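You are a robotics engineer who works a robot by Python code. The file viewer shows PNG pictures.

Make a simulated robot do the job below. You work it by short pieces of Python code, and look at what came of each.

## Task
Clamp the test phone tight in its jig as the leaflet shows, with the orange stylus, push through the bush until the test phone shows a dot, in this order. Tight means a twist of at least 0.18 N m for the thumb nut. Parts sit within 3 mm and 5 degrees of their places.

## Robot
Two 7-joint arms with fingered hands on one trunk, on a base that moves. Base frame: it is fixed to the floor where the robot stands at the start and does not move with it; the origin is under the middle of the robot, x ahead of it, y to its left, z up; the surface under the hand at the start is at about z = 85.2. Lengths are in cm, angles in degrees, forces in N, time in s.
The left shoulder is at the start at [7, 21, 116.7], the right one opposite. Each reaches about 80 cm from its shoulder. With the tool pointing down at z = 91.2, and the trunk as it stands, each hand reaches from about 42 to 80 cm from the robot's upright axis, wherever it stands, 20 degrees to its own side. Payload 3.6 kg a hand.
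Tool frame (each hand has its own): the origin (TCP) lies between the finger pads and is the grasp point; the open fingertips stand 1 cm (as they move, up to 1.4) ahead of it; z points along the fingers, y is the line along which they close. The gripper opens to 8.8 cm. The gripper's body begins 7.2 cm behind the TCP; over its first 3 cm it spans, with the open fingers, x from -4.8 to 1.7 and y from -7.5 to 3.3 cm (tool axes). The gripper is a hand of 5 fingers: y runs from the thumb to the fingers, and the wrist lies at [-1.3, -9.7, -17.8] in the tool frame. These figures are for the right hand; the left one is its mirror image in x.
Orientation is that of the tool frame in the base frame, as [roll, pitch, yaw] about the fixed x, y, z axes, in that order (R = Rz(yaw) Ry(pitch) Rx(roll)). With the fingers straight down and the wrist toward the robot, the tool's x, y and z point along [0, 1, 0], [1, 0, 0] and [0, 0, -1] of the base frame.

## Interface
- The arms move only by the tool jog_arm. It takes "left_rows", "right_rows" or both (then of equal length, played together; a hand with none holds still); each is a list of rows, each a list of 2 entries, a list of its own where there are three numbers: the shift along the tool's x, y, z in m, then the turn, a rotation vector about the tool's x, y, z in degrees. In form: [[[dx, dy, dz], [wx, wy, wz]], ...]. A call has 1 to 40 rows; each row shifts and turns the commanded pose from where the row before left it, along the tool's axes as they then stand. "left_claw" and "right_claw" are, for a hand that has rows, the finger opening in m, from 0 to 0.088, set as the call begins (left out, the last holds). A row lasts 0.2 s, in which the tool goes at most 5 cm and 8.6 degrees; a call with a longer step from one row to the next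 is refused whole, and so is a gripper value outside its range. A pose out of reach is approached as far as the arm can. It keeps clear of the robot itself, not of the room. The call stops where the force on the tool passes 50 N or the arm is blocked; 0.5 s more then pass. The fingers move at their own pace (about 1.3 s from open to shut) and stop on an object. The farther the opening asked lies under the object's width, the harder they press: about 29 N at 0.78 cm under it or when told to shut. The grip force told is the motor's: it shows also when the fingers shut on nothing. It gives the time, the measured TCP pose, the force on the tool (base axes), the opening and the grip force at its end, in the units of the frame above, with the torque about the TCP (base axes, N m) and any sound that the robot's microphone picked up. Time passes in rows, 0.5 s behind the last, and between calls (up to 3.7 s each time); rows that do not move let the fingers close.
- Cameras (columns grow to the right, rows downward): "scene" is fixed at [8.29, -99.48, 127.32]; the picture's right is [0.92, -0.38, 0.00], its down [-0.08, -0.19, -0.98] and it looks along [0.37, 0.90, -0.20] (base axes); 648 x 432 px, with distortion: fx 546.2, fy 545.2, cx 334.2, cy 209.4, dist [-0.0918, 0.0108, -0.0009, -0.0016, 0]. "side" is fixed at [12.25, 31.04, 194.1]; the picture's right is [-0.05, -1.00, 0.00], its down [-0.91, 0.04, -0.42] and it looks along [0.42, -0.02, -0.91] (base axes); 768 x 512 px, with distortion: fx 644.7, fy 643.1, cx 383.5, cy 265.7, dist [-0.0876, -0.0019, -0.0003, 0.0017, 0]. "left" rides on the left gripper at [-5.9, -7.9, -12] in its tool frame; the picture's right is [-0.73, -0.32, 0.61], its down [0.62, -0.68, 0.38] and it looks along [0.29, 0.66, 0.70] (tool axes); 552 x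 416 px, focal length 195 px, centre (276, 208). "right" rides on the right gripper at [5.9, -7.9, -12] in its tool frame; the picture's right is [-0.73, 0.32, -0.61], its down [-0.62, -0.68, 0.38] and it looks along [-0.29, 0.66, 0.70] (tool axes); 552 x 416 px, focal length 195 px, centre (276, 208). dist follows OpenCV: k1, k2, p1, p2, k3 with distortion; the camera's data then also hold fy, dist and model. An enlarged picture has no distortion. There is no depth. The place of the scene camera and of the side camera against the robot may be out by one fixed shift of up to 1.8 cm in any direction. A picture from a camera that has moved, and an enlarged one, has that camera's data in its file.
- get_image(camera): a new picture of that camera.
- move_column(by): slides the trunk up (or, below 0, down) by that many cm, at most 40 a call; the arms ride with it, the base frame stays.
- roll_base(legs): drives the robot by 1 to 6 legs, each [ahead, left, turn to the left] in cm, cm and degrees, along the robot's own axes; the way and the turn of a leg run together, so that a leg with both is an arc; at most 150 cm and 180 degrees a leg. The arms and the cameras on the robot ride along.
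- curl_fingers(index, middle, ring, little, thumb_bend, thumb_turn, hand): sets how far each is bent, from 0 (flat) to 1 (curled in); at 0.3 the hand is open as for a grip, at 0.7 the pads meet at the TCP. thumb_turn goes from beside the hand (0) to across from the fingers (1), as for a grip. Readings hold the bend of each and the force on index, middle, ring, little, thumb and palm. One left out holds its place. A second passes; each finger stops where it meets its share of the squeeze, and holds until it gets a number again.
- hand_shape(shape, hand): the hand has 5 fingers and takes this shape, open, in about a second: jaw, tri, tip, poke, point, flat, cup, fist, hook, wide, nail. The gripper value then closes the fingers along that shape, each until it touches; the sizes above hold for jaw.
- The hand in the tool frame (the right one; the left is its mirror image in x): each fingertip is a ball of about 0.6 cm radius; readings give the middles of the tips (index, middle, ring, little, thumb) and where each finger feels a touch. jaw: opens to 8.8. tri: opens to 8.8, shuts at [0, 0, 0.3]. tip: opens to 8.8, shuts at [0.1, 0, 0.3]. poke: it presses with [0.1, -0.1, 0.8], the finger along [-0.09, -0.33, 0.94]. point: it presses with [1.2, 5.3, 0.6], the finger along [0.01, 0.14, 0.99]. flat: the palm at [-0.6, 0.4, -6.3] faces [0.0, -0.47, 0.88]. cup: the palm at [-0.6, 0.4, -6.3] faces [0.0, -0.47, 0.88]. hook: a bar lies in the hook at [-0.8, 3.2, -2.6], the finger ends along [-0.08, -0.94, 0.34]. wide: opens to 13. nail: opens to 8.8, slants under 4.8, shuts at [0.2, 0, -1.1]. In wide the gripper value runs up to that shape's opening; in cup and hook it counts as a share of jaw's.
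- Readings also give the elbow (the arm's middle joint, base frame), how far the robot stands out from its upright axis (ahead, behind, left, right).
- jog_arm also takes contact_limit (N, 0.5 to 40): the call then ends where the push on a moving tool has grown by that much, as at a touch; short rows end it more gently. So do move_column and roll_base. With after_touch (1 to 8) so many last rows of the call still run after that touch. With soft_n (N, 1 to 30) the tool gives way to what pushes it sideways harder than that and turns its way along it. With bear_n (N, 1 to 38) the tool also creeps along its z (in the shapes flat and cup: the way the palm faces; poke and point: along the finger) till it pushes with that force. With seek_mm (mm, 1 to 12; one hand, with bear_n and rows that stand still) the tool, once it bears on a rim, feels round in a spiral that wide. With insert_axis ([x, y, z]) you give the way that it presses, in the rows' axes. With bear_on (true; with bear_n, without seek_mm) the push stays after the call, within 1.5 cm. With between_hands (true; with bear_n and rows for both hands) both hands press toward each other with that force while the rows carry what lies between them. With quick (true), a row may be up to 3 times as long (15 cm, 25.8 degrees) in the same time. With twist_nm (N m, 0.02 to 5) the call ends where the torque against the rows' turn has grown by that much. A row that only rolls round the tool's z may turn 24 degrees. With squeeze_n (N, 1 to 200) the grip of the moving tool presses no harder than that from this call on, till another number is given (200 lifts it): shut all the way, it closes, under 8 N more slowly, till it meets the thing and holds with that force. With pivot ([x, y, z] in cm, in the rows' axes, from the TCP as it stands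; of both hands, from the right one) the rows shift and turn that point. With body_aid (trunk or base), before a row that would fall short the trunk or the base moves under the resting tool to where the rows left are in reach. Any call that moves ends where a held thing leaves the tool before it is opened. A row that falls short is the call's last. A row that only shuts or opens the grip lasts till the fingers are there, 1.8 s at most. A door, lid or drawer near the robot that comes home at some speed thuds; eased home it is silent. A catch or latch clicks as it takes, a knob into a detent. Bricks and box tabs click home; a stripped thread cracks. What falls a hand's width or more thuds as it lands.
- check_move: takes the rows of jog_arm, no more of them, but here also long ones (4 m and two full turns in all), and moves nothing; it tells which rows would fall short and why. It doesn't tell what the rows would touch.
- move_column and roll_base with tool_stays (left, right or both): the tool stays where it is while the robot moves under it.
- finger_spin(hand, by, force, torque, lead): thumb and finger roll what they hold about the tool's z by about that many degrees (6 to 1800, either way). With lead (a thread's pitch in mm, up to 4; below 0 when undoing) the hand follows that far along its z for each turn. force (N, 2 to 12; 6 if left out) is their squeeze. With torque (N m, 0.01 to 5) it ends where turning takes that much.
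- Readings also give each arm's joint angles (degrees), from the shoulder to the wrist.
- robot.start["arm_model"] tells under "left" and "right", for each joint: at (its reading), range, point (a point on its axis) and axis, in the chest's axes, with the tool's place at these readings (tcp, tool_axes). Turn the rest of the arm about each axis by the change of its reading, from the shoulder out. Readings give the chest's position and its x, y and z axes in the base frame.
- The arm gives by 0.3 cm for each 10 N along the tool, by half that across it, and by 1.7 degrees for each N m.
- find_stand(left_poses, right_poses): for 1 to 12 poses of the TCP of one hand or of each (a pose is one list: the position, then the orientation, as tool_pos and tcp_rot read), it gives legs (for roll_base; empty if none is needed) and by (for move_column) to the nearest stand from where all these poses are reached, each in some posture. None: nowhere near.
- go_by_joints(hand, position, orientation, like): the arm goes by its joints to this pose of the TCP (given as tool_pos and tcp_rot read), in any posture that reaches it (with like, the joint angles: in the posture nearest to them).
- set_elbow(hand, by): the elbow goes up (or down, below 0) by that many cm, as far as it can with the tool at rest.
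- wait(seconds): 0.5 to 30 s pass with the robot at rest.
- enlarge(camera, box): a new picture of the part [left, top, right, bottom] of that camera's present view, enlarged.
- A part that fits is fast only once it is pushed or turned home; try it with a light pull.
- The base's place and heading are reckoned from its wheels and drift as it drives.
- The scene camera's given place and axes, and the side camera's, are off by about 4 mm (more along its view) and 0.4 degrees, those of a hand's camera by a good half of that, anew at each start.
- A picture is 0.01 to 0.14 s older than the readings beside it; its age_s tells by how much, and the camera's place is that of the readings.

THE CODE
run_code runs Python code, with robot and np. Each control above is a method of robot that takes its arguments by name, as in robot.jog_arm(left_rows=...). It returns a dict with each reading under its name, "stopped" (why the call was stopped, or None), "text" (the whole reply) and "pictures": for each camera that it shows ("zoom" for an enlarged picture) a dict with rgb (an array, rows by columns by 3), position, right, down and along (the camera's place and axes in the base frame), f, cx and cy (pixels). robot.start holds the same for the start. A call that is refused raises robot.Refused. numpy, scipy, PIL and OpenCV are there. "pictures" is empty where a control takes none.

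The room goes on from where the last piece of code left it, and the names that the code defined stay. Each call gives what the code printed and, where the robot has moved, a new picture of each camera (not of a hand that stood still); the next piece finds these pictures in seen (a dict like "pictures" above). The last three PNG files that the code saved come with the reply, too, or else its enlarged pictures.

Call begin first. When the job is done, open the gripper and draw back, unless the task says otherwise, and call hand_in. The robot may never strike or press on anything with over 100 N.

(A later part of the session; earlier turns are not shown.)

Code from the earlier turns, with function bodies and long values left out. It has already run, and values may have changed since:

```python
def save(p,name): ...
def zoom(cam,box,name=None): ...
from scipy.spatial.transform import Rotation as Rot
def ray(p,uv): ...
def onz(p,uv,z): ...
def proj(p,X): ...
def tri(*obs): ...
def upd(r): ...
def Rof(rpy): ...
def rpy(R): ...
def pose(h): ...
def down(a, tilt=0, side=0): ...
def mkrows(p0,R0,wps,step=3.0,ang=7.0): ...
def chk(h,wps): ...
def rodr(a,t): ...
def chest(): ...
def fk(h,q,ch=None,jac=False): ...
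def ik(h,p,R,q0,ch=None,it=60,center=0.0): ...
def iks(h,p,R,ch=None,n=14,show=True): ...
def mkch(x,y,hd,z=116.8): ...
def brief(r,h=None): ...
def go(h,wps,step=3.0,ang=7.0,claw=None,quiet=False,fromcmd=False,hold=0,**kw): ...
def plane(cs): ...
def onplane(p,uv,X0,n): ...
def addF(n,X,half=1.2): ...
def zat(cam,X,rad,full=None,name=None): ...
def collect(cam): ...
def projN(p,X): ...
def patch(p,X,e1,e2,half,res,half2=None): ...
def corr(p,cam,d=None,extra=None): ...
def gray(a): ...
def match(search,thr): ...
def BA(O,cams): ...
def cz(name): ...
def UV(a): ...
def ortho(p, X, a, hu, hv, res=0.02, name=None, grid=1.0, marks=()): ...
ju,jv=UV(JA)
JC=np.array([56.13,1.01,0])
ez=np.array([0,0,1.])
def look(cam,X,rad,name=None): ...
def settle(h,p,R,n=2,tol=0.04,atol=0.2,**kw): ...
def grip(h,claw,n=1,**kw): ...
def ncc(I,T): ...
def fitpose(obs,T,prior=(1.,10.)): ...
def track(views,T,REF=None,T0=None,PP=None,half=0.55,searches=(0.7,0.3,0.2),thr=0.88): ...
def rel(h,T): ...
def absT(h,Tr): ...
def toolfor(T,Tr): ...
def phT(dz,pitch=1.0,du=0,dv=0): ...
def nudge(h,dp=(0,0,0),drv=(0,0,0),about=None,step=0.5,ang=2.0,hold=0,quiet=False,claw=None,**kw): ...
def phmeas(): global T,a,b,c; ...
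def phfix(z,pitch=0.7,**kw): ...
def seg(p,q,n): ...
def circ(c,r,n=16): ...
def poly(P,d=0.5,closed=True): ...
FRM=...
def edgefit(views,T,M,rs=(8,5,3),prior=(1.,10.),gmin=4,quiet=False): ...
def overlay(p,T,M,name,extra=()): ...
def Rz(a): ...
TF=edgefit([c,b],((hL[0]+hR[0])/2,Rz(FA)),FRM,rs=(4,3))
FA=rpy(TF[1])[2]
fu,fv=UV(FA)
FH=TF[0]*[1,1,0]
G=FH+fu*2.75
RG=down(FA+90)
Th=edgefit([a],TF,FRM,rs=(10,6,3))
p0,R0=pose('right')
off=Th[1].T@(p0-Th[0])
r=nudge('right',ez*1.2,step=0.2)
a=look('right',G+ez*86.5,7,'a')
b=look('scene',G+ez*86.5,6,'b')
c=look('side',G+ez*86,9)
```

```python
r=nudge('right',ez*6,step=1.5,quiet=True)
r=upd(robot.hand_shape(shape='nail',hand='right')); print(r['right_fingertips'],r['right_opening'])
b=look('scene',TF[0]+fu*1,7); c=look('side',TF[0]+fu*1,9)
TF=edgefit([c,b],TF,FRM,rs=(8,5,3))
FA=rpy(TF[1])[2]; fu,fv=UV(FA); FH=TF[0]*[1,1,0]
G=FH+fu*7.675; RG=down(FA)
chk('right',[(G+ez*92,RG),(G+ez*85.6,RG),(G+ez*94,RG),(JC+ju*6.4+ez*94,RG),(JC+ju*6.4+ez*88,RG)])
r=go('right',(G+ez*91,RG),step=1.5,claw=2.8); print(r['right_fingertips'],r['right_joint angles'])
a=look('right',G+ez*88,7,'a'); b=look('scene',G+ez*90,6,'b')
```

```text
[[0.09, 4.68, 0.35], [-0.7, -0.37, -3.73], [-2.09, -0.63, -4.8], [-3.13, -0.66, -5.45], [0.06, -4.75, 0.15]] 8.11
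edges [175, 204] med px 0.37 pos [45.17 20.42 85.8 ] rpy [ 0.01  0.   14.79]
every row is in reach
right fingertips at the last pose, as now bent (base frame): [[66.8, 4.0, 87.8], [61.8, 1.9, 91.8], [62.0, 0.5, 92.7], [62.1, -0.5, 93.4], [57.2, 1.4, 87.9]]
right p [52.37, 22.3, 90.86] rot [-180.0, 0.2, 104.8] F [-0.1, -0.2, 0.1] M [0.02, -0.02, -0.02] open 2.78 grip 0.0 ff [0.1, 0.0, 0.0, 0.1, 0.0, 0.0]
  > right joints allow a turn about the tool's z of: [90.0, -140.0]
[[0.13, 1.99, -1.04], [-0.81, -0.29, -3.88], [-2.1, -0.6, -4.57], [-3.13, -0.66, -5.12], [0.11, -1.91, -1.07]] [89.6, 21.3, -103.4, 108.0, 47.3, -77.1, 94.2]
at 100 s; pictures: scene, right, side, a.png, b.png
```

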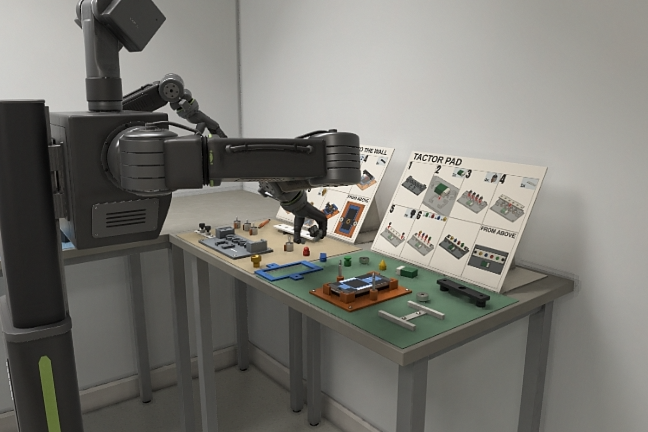

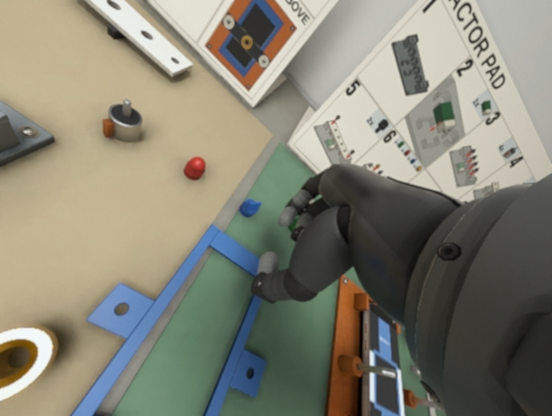

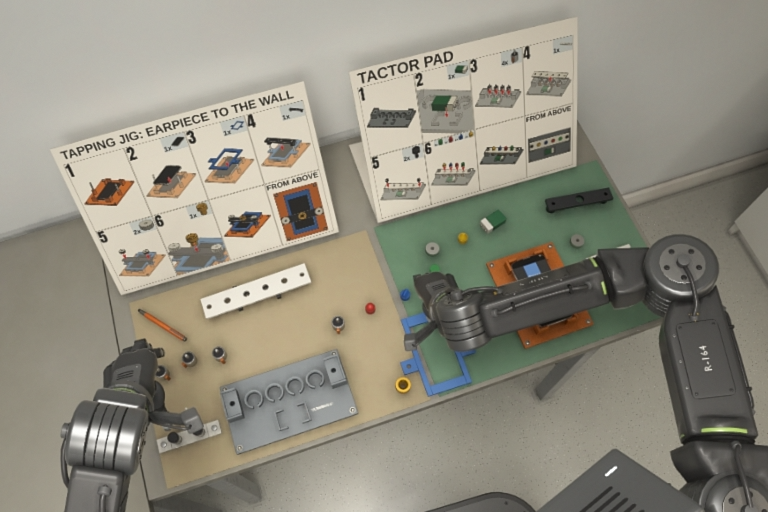

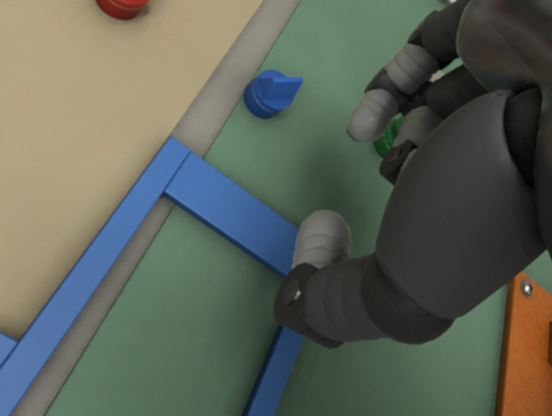

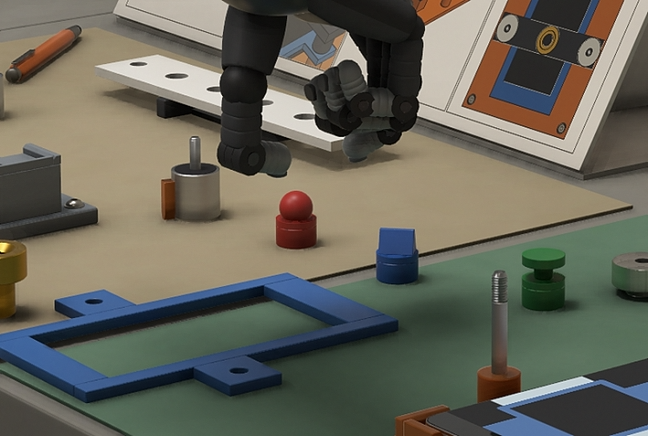

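```python
G=FH+fu*7.62-fv*0.42
r=go('right',(G+ez*87.2,RG),step=0.8,contact_limit=3)
a=look('right',G+ez*86,7,'a'); b=look('scene',G+ez*87,6,'b')
Th=edgefit([a],TF,FRM,rs=(10,6,3));p0,R0=pose('right'); off=Th[1].T@(p0-Th[0]); print('tcp in frame coords',off, rpy(Th[1].T@R0))
r=nudge('right',fu*(7.62-off[0])+fv*(-0.42-off[1])-ez*1.6,step=0.3,contact_limit=2.5)
a=look('right',G+ez*86,7,'a'); b=look('scene',G+ez*87,6,'b')
Th=edgefit([a],TF,FRM,rs=(10,6,3));p0,R0=pose('right'); off=Th[1].T@(p0-Th[0]); print('tcp in frame coords',off, rpy(Th[1].T@R0))
```

```text
right p [52.77, 22.02, 87.31] rot [-180.0, 0.2, 104.8] F [0.0, 0.2, 0.2] M [0.02, 0.01, 0.04] open 2.78 grip 0.0 ff [0.0, 0.0, 0.0, 0.0, 0.1, 0.0]
  > right joints allow a turn about the tool's z of: [90.0, -50.0]
edges [62] med px 0.27 pos [45.27 20.54 85.76] rpy [-0.35 -0.62 14.61]
tcp in frame coords [ 7.65 -0.47  1.47] [-179.38   -0.15   90.19]
right p [52.51, 21.94, 85.8] rot [-180.0, 0.2, 104.8] F [0.1, -0.2, -0.7] M [-0.02, 0.0, -0.01] open 2.78 grip 0.1 ff [0.1, 0.0, 0.1, 0.0, 0.0, 0.0]
  > right joints allow a turn about the tool's z of: [90.0, -50.0]
edges [60] med px 0.53 pos [45.12 20.5  85.73] rpy [-0.31 -0.65 14.54]
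tcp in frame coords [ 7.52 -0.47 -0.02] [-179.35   -0.11   90.26]
at 104 s; pictures: scene, right, side, a.png, b.png
```

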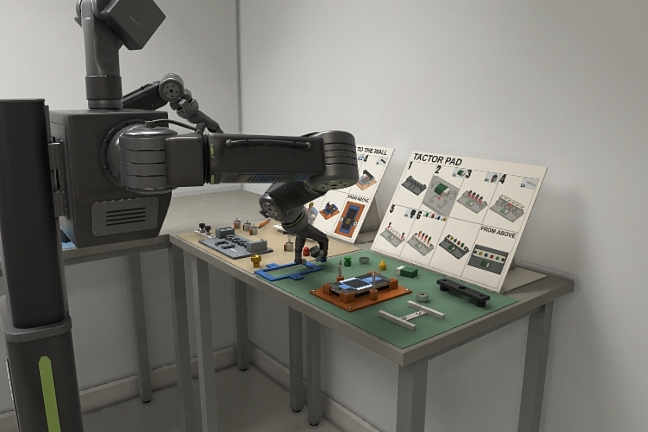

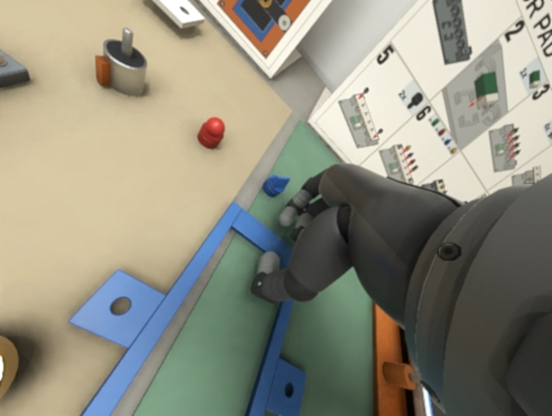

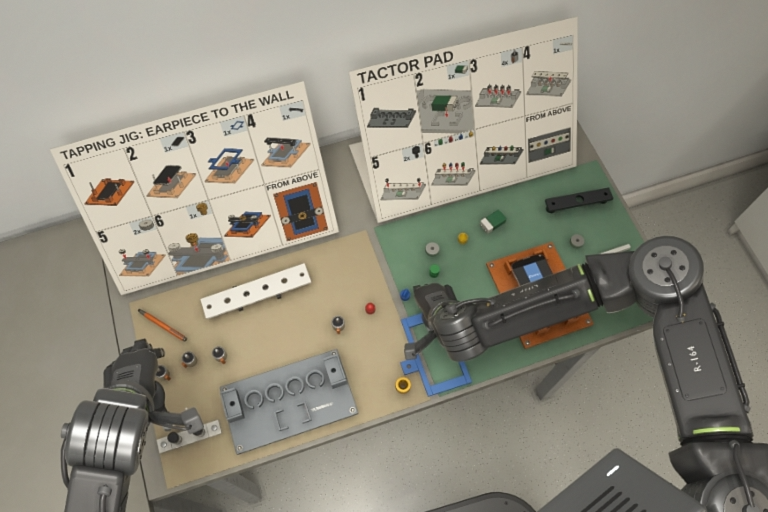

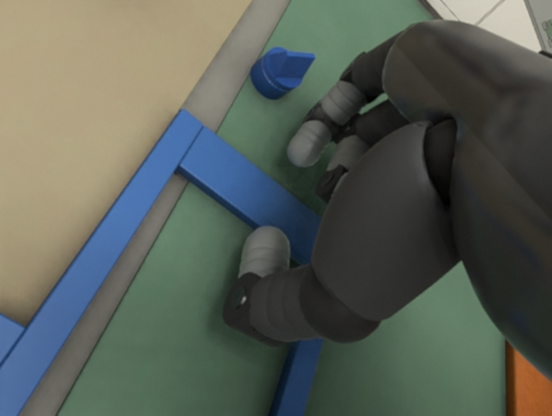

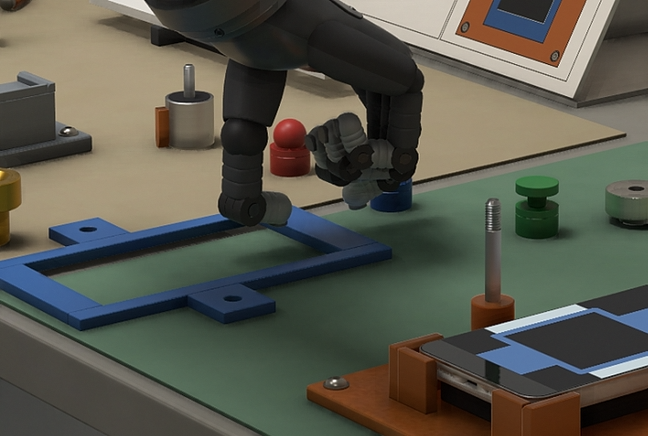

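```python
r=nudge('right',fu*0.1-ez*1.3,step=0.1,contact_limit=2.5)
r=grip('right',2.8,n=3,bear_n=3)
r=grip('right',0,n=8,squeeze_n=8,bear_n=3)
a=look('right',G+ez*86,7,'a'); b=look('scene',G+ez*86,3,'b')
```

```text
STOPPED: stopped in row 14 (right hand): the force on the tool changed by as much as was asked; the commanded pose now lies on the row's line, as far along as the tool got
right p [52.78, 22.18, 84.85] rot [-180.0, 0.2, 104.8] F [-0.8, 0.3, 2.0] M [0.01, -0.02, -0.02] open 2.77 grip 0.1 ff [1.1, 0.0, 0.0, 0.0, 0.0, 0.0]
  > right joints allow a turn about the tool's z of: [90.0, -50.0]
  > stopped in row 14 (right hand): the force on the tool changed by as much as was asked; the commanded pose now lies on the row's line, as far along as the tool got
right p [52.8, 22.14, 84.85] rot [179.9, 0.2, 104.8] F [-0.2, -0.7, 2.7] M [0.04, -0.04, -0.02] open 2.74 grip 0.0 ff [3.5, 0.1, 0.0, 0.0, 0.0, 0.1]
  > right joints allow a turn about the tool's z of: [90.0, -50.0]
[[0.01, 2.02, -1.02], [-0.81, -0.29, -3.88], [-2.1, -0.6, -4.57], [-3.13, -0.66, -5.12], [0.11, -1.91, -1.07]]
right p [52.73, 22.08, 84.86] rot [179.9, 0.2, 104.8] F [1.7, -0.4, 3.3] M [0.02, 0.02, 0.01] open 1.48 grip 8.2 ff [8.0, 0.1, 0.0, 0.0, 6.2, 0.1]
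  > right joints allow a turn about the tool's z of: [90.0, -50.0]
[[0.25, 1.18, -1.04], [-0.73, -0.29, -4.82], [-2.13, -0.66, -5.35], [-3.04, -0.59, -5.81], [0.19, -1.49, -1.16]]
at 111 s; pictures: scene, right, side, a.png, b.png
```

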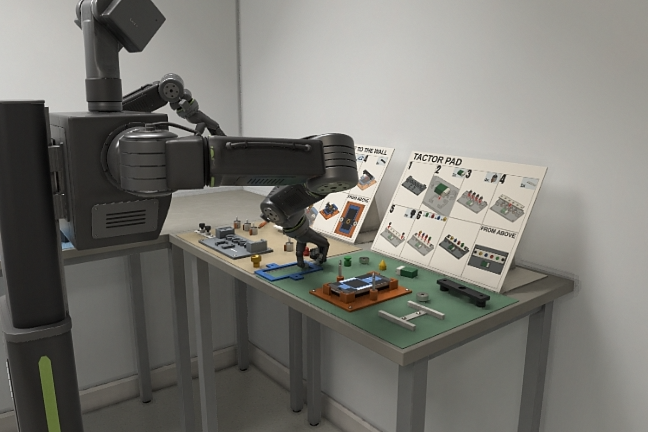

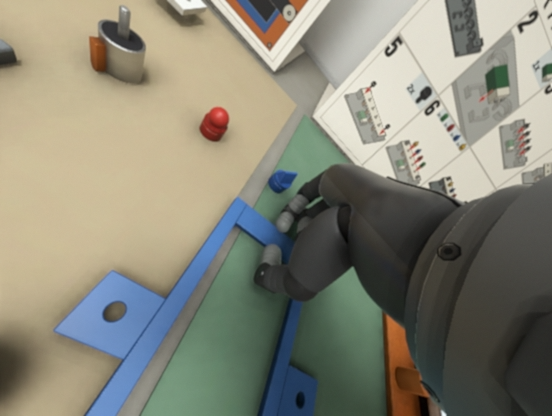

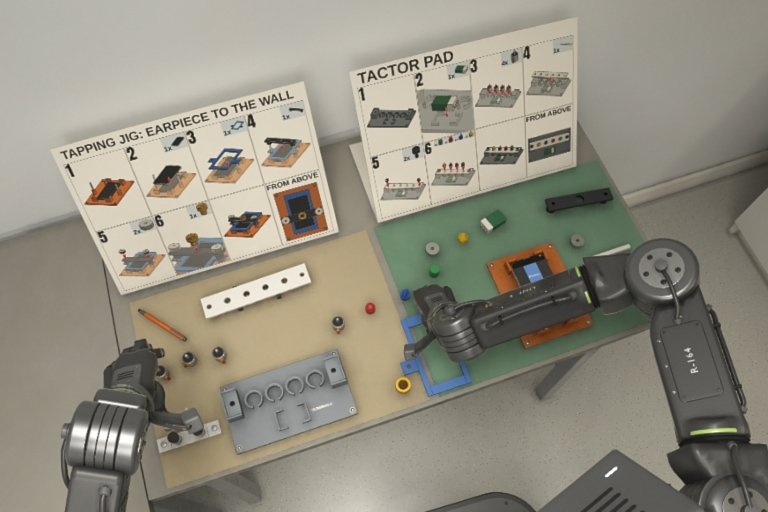

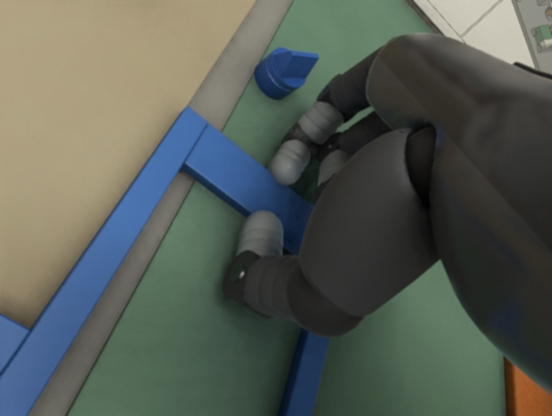

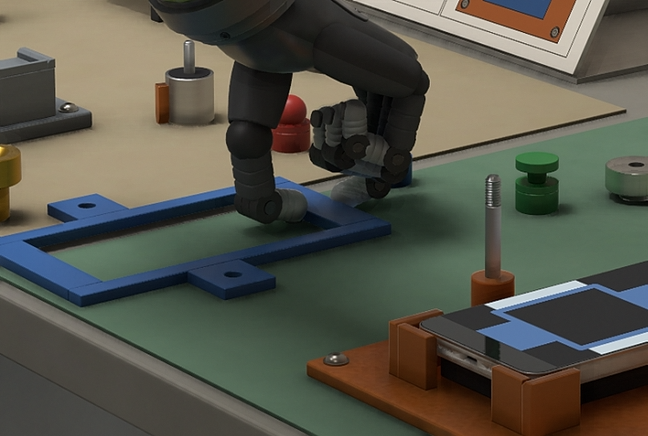

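```python
r=nudge('right',ez*1.5,step=0.25); print(r['right_fingertips'])
a=look('right',G+ez*86-fu*3,8,'a'); b=look('scene',TF[0]+fu*1,6,'b'); c=look('side',TF[0]+fu*1,9)
```

```text
right p [52.78, 21.9, 86.18] rot [-180.0, 0.2, 104.8] F [0.3, 0.5, 0.2] M [0.05, 0.0, -0.01] open 1.33 grip 7.9 ff [6.6, 0.1, 0.0, 0.1, 6.8, 0.0]
  > right joints allow a turn about the tool's z of: [90.0, -50.0]
[[0.27, 1.25, -1.05], [-0.69, -0.23, -4.93], [-2.05, -0.49, -5.53], [-3.14, -0.49, -5.89], [0.21, -1.45, -1.1]]
at 113 s; pictures: scene, right, side, a.png, b.png
```

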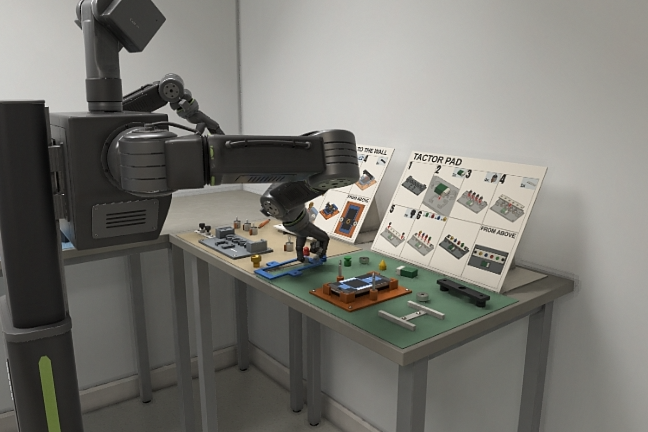

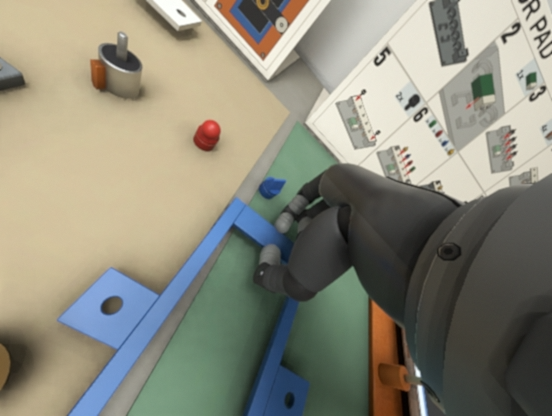

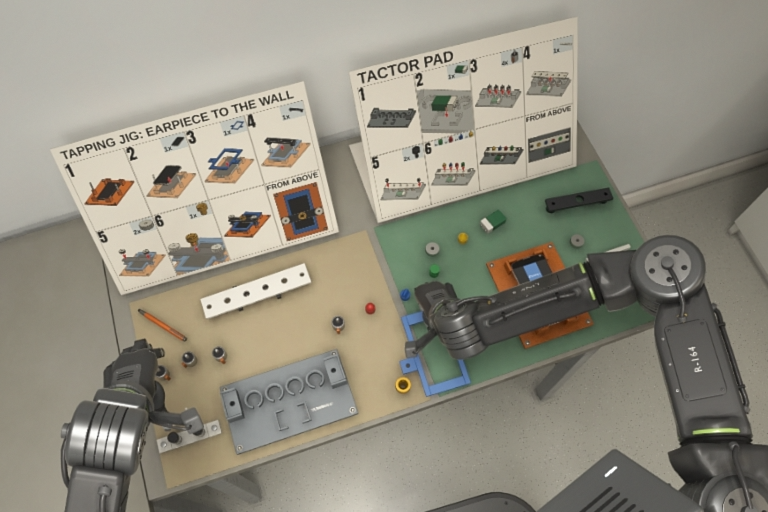

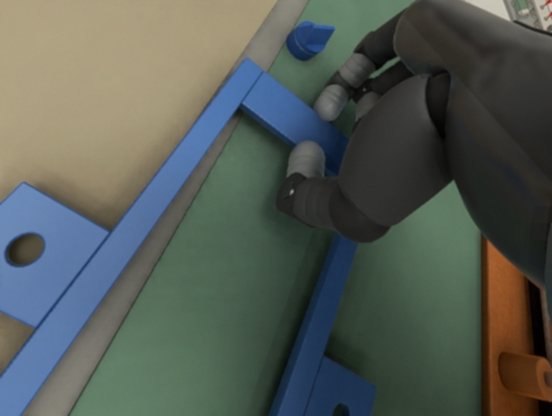

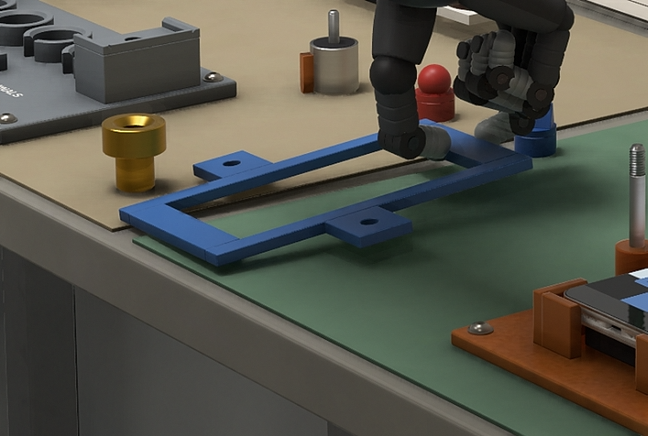

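```python
def Rxyz(*a): return Rot.from_euler('xyz',a,degrees=True).as_matrix()
T1=edgefit([c,b],(TF[0]+ez*0.65,Rxyz(0,-5.5,FA)),FRM,rs=(10,6,3))
r=nudge('right',ez*1.5,step=0.25,hold=4); print(r['right_fingertips'])
a=look('right',G+ez*87-fu*3,8,'a'); b=look('scene',TF[0]+fu*1+ez,6,'b'); c=look('side',TF[0]+fu*1+ez,9)
T2=edgefit([c,b],(T1[0]+ez*1.3,T1[1]),FRM,rs=(14,10,6,3)); overlay(b,T2,FRM,'c')
```

```text
edges [147, 192] med px 0.4 pos [45.05 20.52 86.48] rpy [-2.35 -4.77 13.52]
right p [52.78, 22.05, 87.53] rot [-180.0, 0.2, 104.8] F [0.1, 0.1, 1.0] M [0.0, -0.04, -0.02] open 1.33 grip 8.3 ff [6.9, 0.1, 0.0, 0.0, 7.0, 0.1]
  > right joints allow a turn about the tool's z of: [90.0, -50.0]
[[0.19, 1.1, -1.09], [-0.69, -0.23, -4.93], [-2.05, -0.49, -5.53], [-3.14, -0.49, -5.89], [0.21, -1.45, -1.1]]
edges [147, 191] med px 0.41 pos [45.11 20.55 87.66] rpy [-4.81 -6.4  13.84]
at 115 s; pictures: scene, right, side, a.png, b.png, c.png
```

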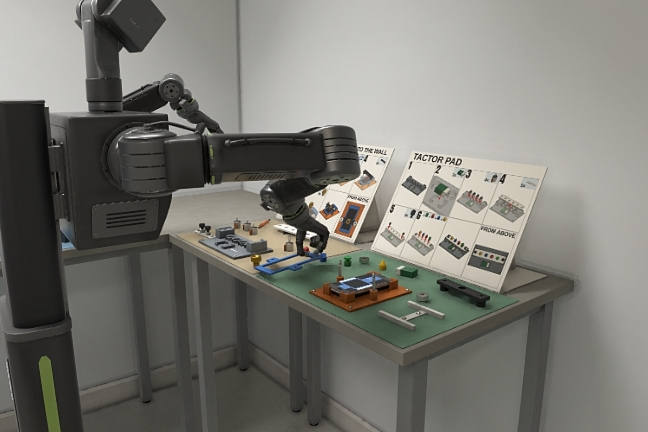

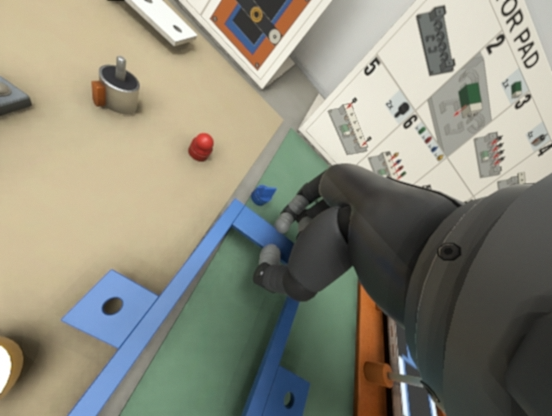

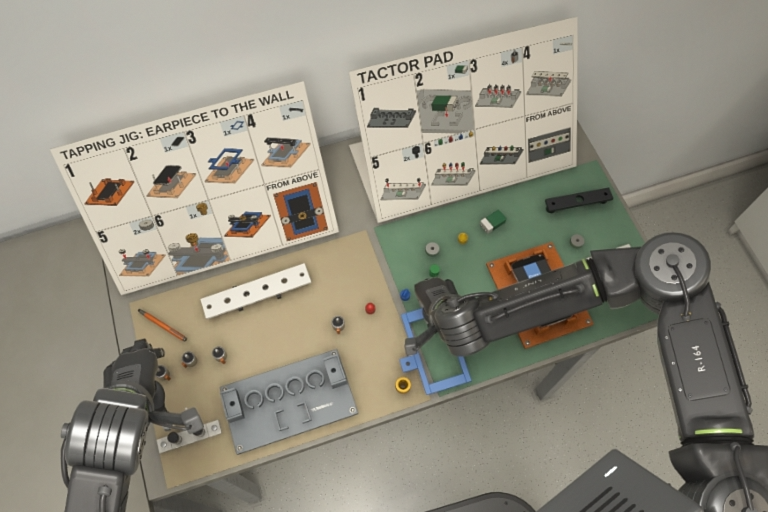

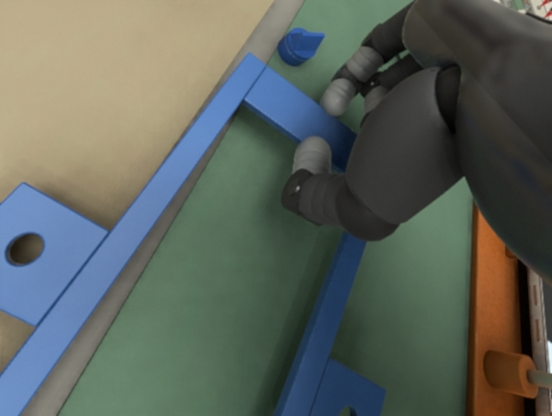

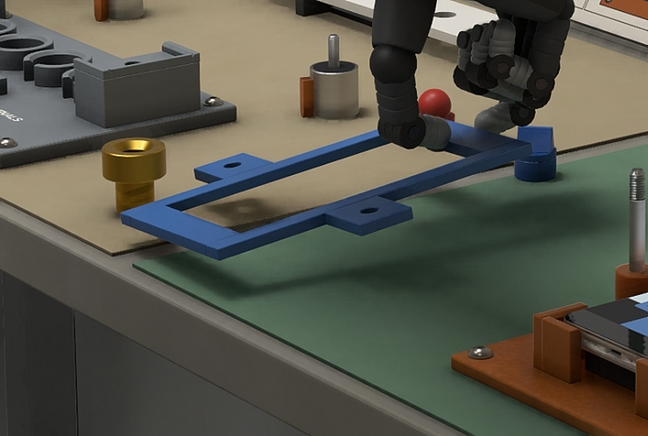

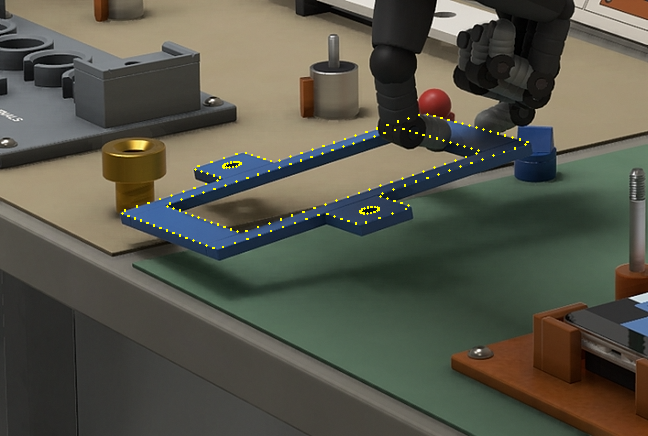

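```python
def frmeas(T0,rs=(10,6,3),nm=True):
    global a,b,c
    X=T0[0]+T0[1][:,0]*1.3
    b=look('scene',X,6); c=look('side',X,8)
    T=edgefit([c,b],T0,FRM,rs=rs)
    if nm: overlay(c,T,FRM,'a');overlay(b,T,FRM,'b')
    return T
upd(robot.wait(seconds=4))
T2=frmeas(T2); TRF=rel('right',T2); print(TRF[0],rpy(TRF[1]))
r=nudge('right',-fv*1.5+ez*2.5,step=0.4)
T2=frmeas(absT('right',TRF)); TRF=rel('right',T2); print(TRF[0],rpy(TRF[1]))
```

```text
edges [66, 114] med px 1.71 pos [45.13 20.43 87.68] rpy [-6.13 -5.88 13.92]
[ 0.39 -7.8  -0.15] [174.07   5.88  90.9 ]
right p [53.03, 20.42, 90.02] rot [-180.0, 0.2, 104.8] F [0.1, -0.6, -0.3] M [0.02, -0.01, 0.0] open 1.26 grip 8.3 ff [6.9, 0.0, 0.0, 0.0, 7.0, 0.0]
  > right joints allow a turn about the tool's z of: [90.0, -50.0]
edges [61, 88] med px 1.59 pos [45.39 18.88 90.07] rpy [-7.69 -6.08 13.53]
[ 0.47 -7.78 -0.05] [172.51   6.08  91.29]
at 121 s; pictures: scene, right, side, a.png, b.png
```

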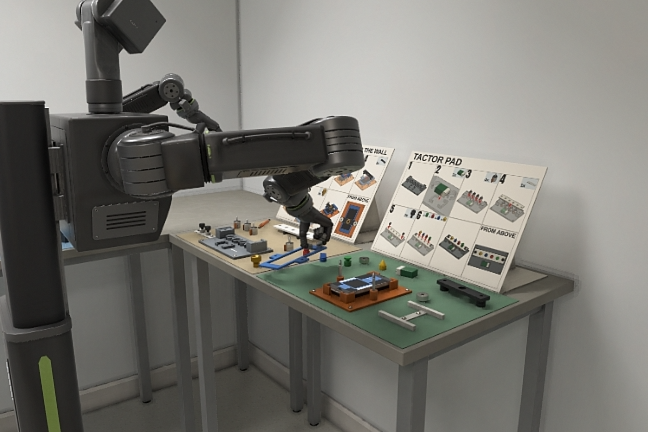

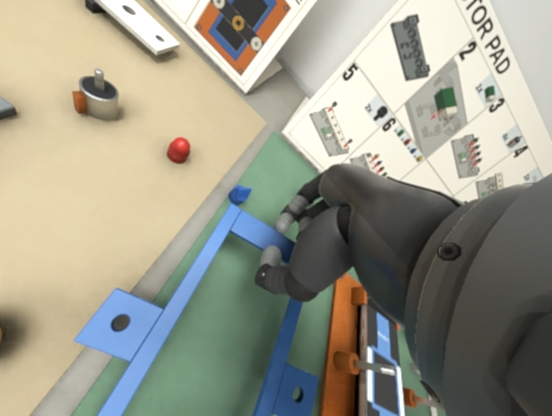

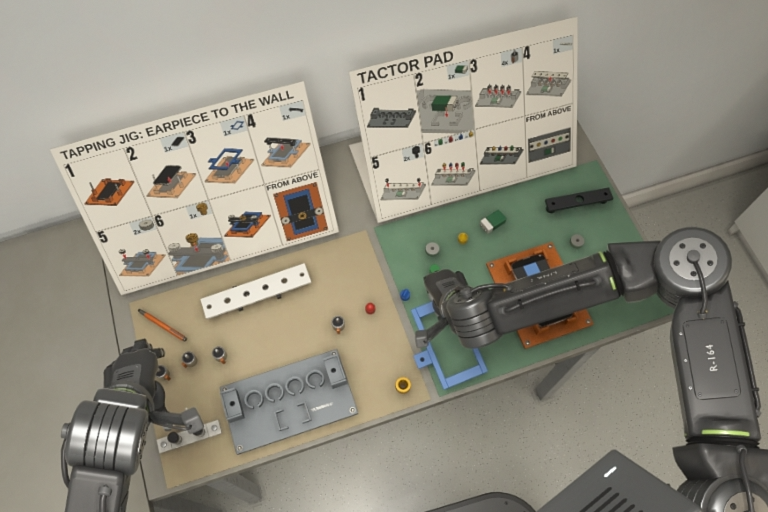

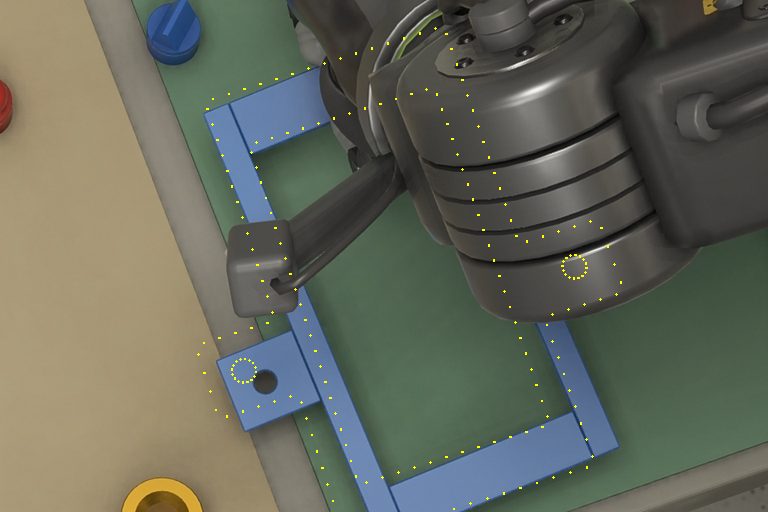

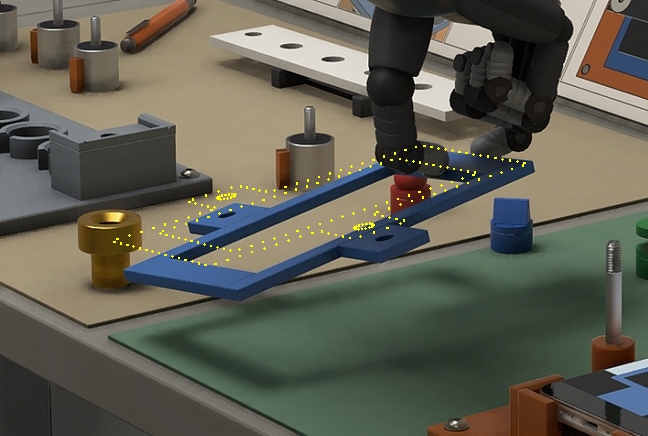

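```python
r=nudge('right',-fv*1.2-ez*1.6,step=0.6,quiet=True)
r=nudge('right',-ez*3.7,step=0.3,contact_limit=2.5)
b=look('scene',TF[0]+fu*1-fv*3,6,'b'); a=look('right',G+ez*86-fu*3-fv*3,8,'a')
```

```text
STOPPED: stopped in row 13 (right hand): the force on the tool changed by as much as was asked; the commanded pose now lies on the row's line, as far along as the tool got
right p [53.42, 19.49, 85.05] rot [-180.0, 0.2, 104.8] F [-0.2, -0.2, -0.6] M [0.0, 0.0, 0.0] open 1.2 grip 8.4 ff [6.7, 0.1, 0.0, 0.1, 6.8, 0.0]
  > right joints allow a turn about the tool's z of: [90.0, -50.0]
  > stopped in row 13 (right hand): the force on the tool changed by as much as was asked; the commanded pose now lies on the row's line, as far along as the tool got
at 126 s; pictures: scene, right, side, b.png, a.png
```

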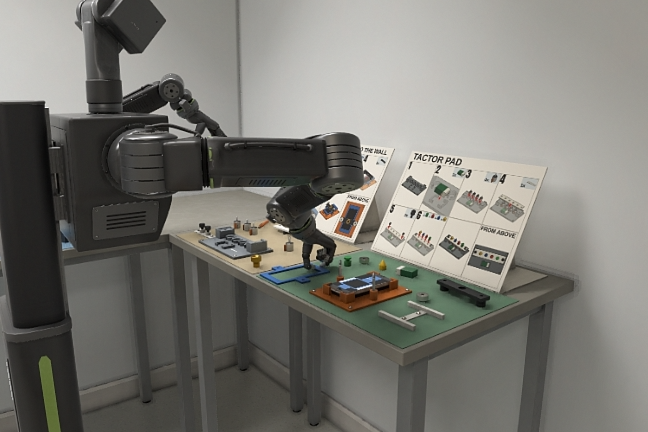

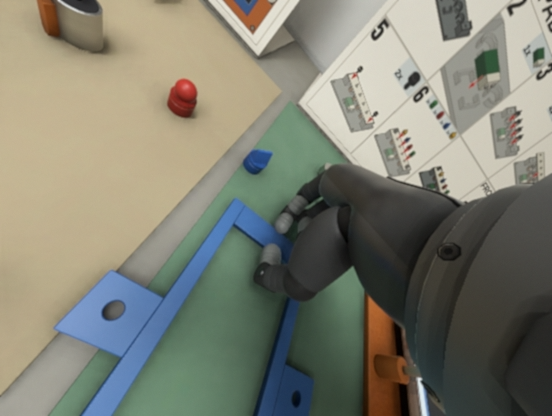

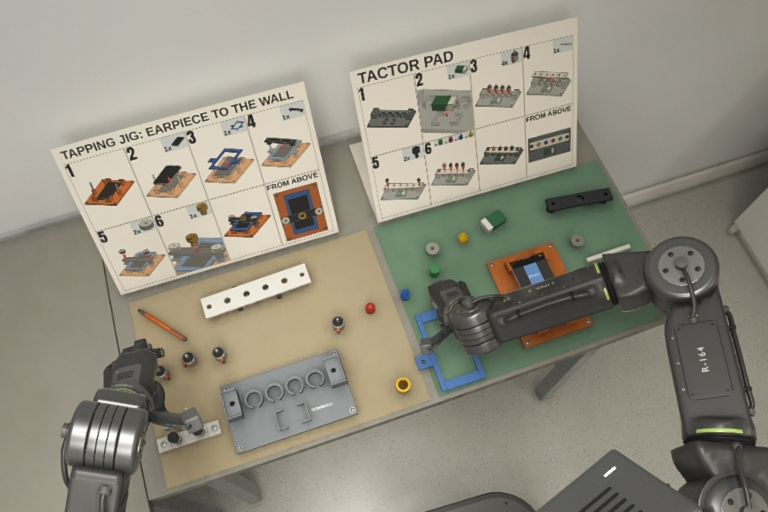

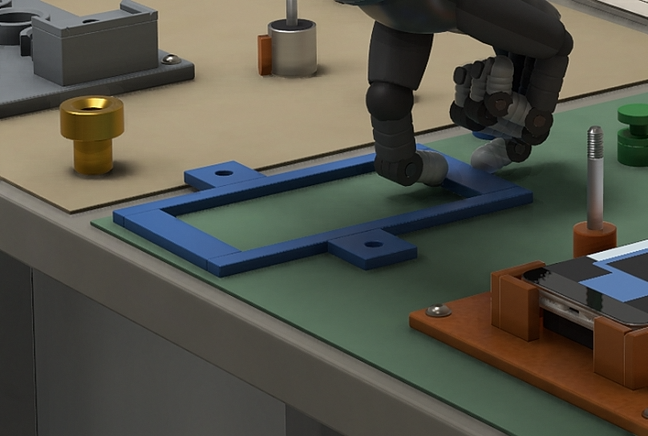

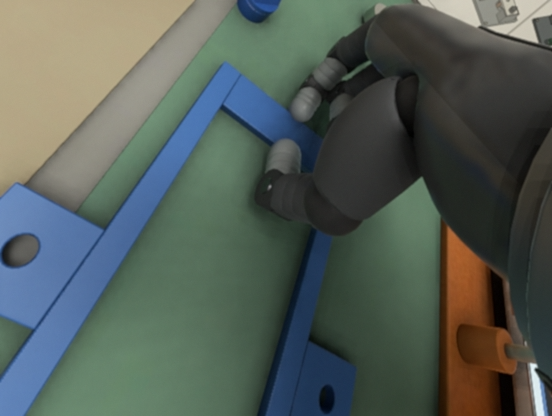

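```python
r=grip('right',2.8,n=4)
r=nudge('right',ez*1.2,step=0.4,quiet=True)
TF=frmeas((np.array([45.9,17.9,85.82]),Rz(14.8)),rs=(16,10,6,3))
```

```text
right p [53.41, 19.48, 84.84] rot [-180.0, 0.2, 104.8] F [0.1, -0.6, -1.0] M [0.0, 0.01, 0.01] open 2.91 grip 0.0 ff [0.0, 0.0, 0.1, 0.1, 0.0, 0.1]
  > right joints allow a turn about the tool's z of: [90.0, -50.0]
[[0.18, 1.98, -1.07], [-0.68, -0.31, -3.97], [-2.07, -0.57, -4.68], [-3.12, -0.72, -5.32], [0.14, -2.12, -1.18]]
edges [130, 197] med px 0.38 pos [45.71 17.77 85.8 ] rpy [ 0.07  0.01 15.39]
at 129 s; pictures: scene, right, side, a.png, b.png
```

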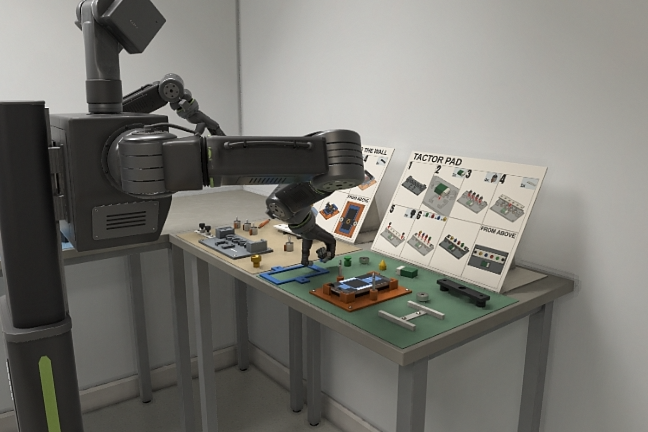

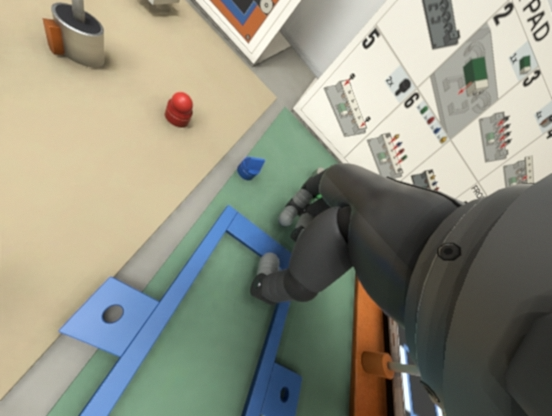

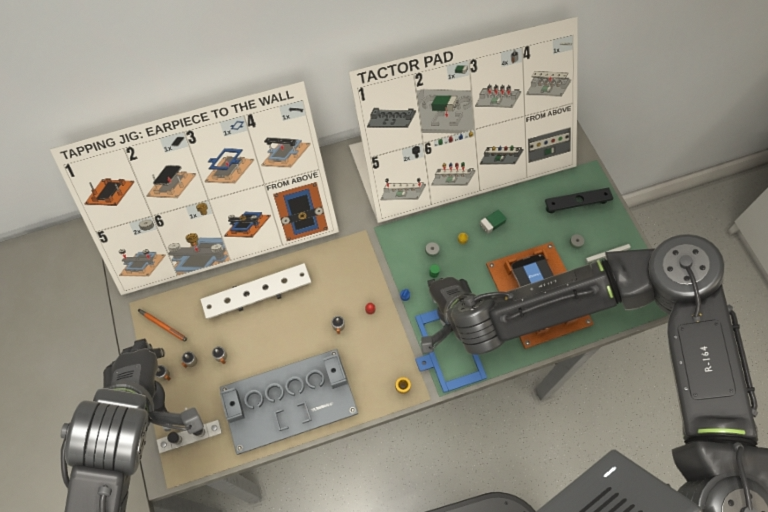

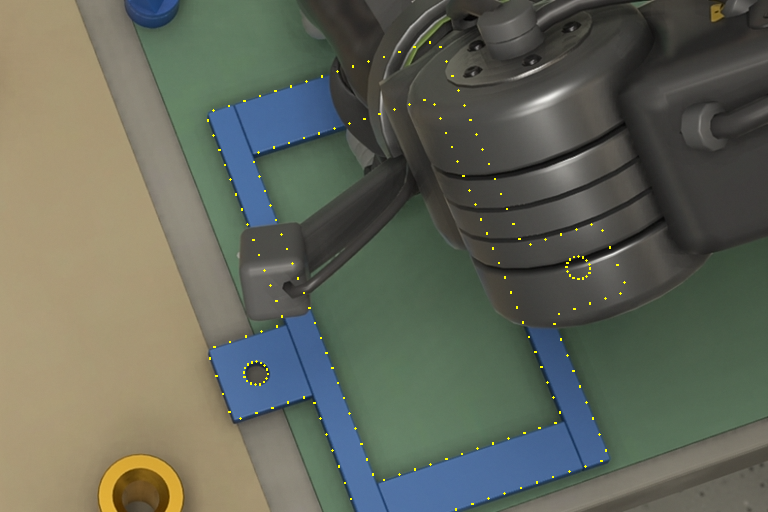

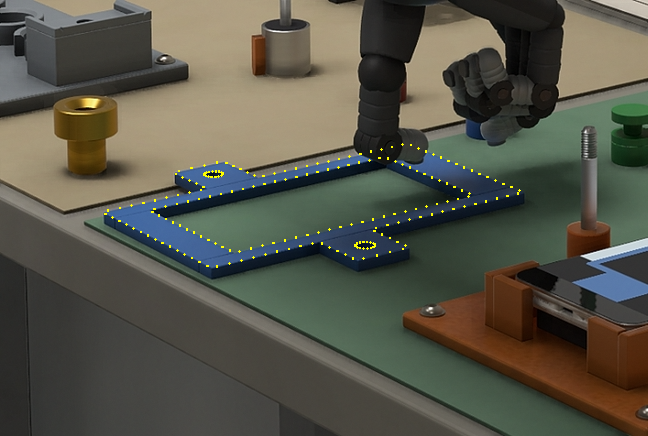

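```python
FA=rpy(TF[1])[2]; fu,fv=UV(FA); FH=TF[0]*[1,1,0]
RG=down(FA,-3); NP=np.array([0.2,-0.05,-1.1])
tgt=FH+fu*7.675+ez*86.8-RG@NP
r=go('right',(tgt,RG),quiet=True)
def pinchoff():
    a=look('right',FH+fu*5+ez*86,8,'a'); Th=edgefit([a],TF,FRM,rs=(10,6,3),prior=(1,0.3)); p0,R0=pose('right'); off=Th[1].T@(p0+R0@NP-Th[0]); print('pinch in frame coords',off); return off
off=pinchoff()
r=nudge('right',fu*(7.675-off[0])+fv*(0-off[1])-ez*1.3,step=0.1,contact_limit=2.5)
r=grip('right',2.9,n=4,bear_n=4)
off=pinchoff(); b=look('scene',FH+fu*7+ez*86,3,'b')
```

```text
edges [105] med px 0.59 pos [45.69 17.76 85.77] rpy [-0.36 -0.6  15.17]
pinch in frame coords [ 7.61 -0.11  1.01]
STOPPED: stopped in row 14 (right hand): the force on the tool changed by as much as was asked; the commanded pose now lies on the row's line, as far along as the tool got
right p [53.28, 19.62, 84.8] rot [176.9, -0.2, 105.3] F [-0.5, -0.6, 0.8] M [0.01, 0.04, 0.0] open 2.82 grip 0.1 ff [0.0, 0.0, 0.0, 0.0, 1.1, 0.1]
  > right joints allow a turn about the tool's z of: [100.0, -60.0]
  > stopped in row 14 (right hand): the force on the tool changed by as much as was asked; the commanded pose now lies on the row's line, as far along as the tool got
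right p [53.27, 19.78, 84.8] rot [176.9, -0.3, 105.3] F [-0.3, 1.2, 3.3] M [-0.02, 0.11, -0.07] open 2.95 grip 0.1 ff [0.0, 0.0, 0.0, 0.0, 4.1, 0.0]
  > right joints allow a turn about the tool's z of: [100.0, -60.0]
[[0.18, 1.98, -1.07], [-0.68, -0.31, -3.97], [-2.07, -0.57, -4.68], [-3.08, -0.73, -5.19], [0.23, -2.07, -1.2]]
edges [101] med px 0.49 pos [45.78 17.68 85.7 ] rpy [-0.76 -0.85 14.97]
pinch in frame coords [7.67 0.28 0.08]
at 134 s; pictures: scene, right, side, a.png, b.png
```

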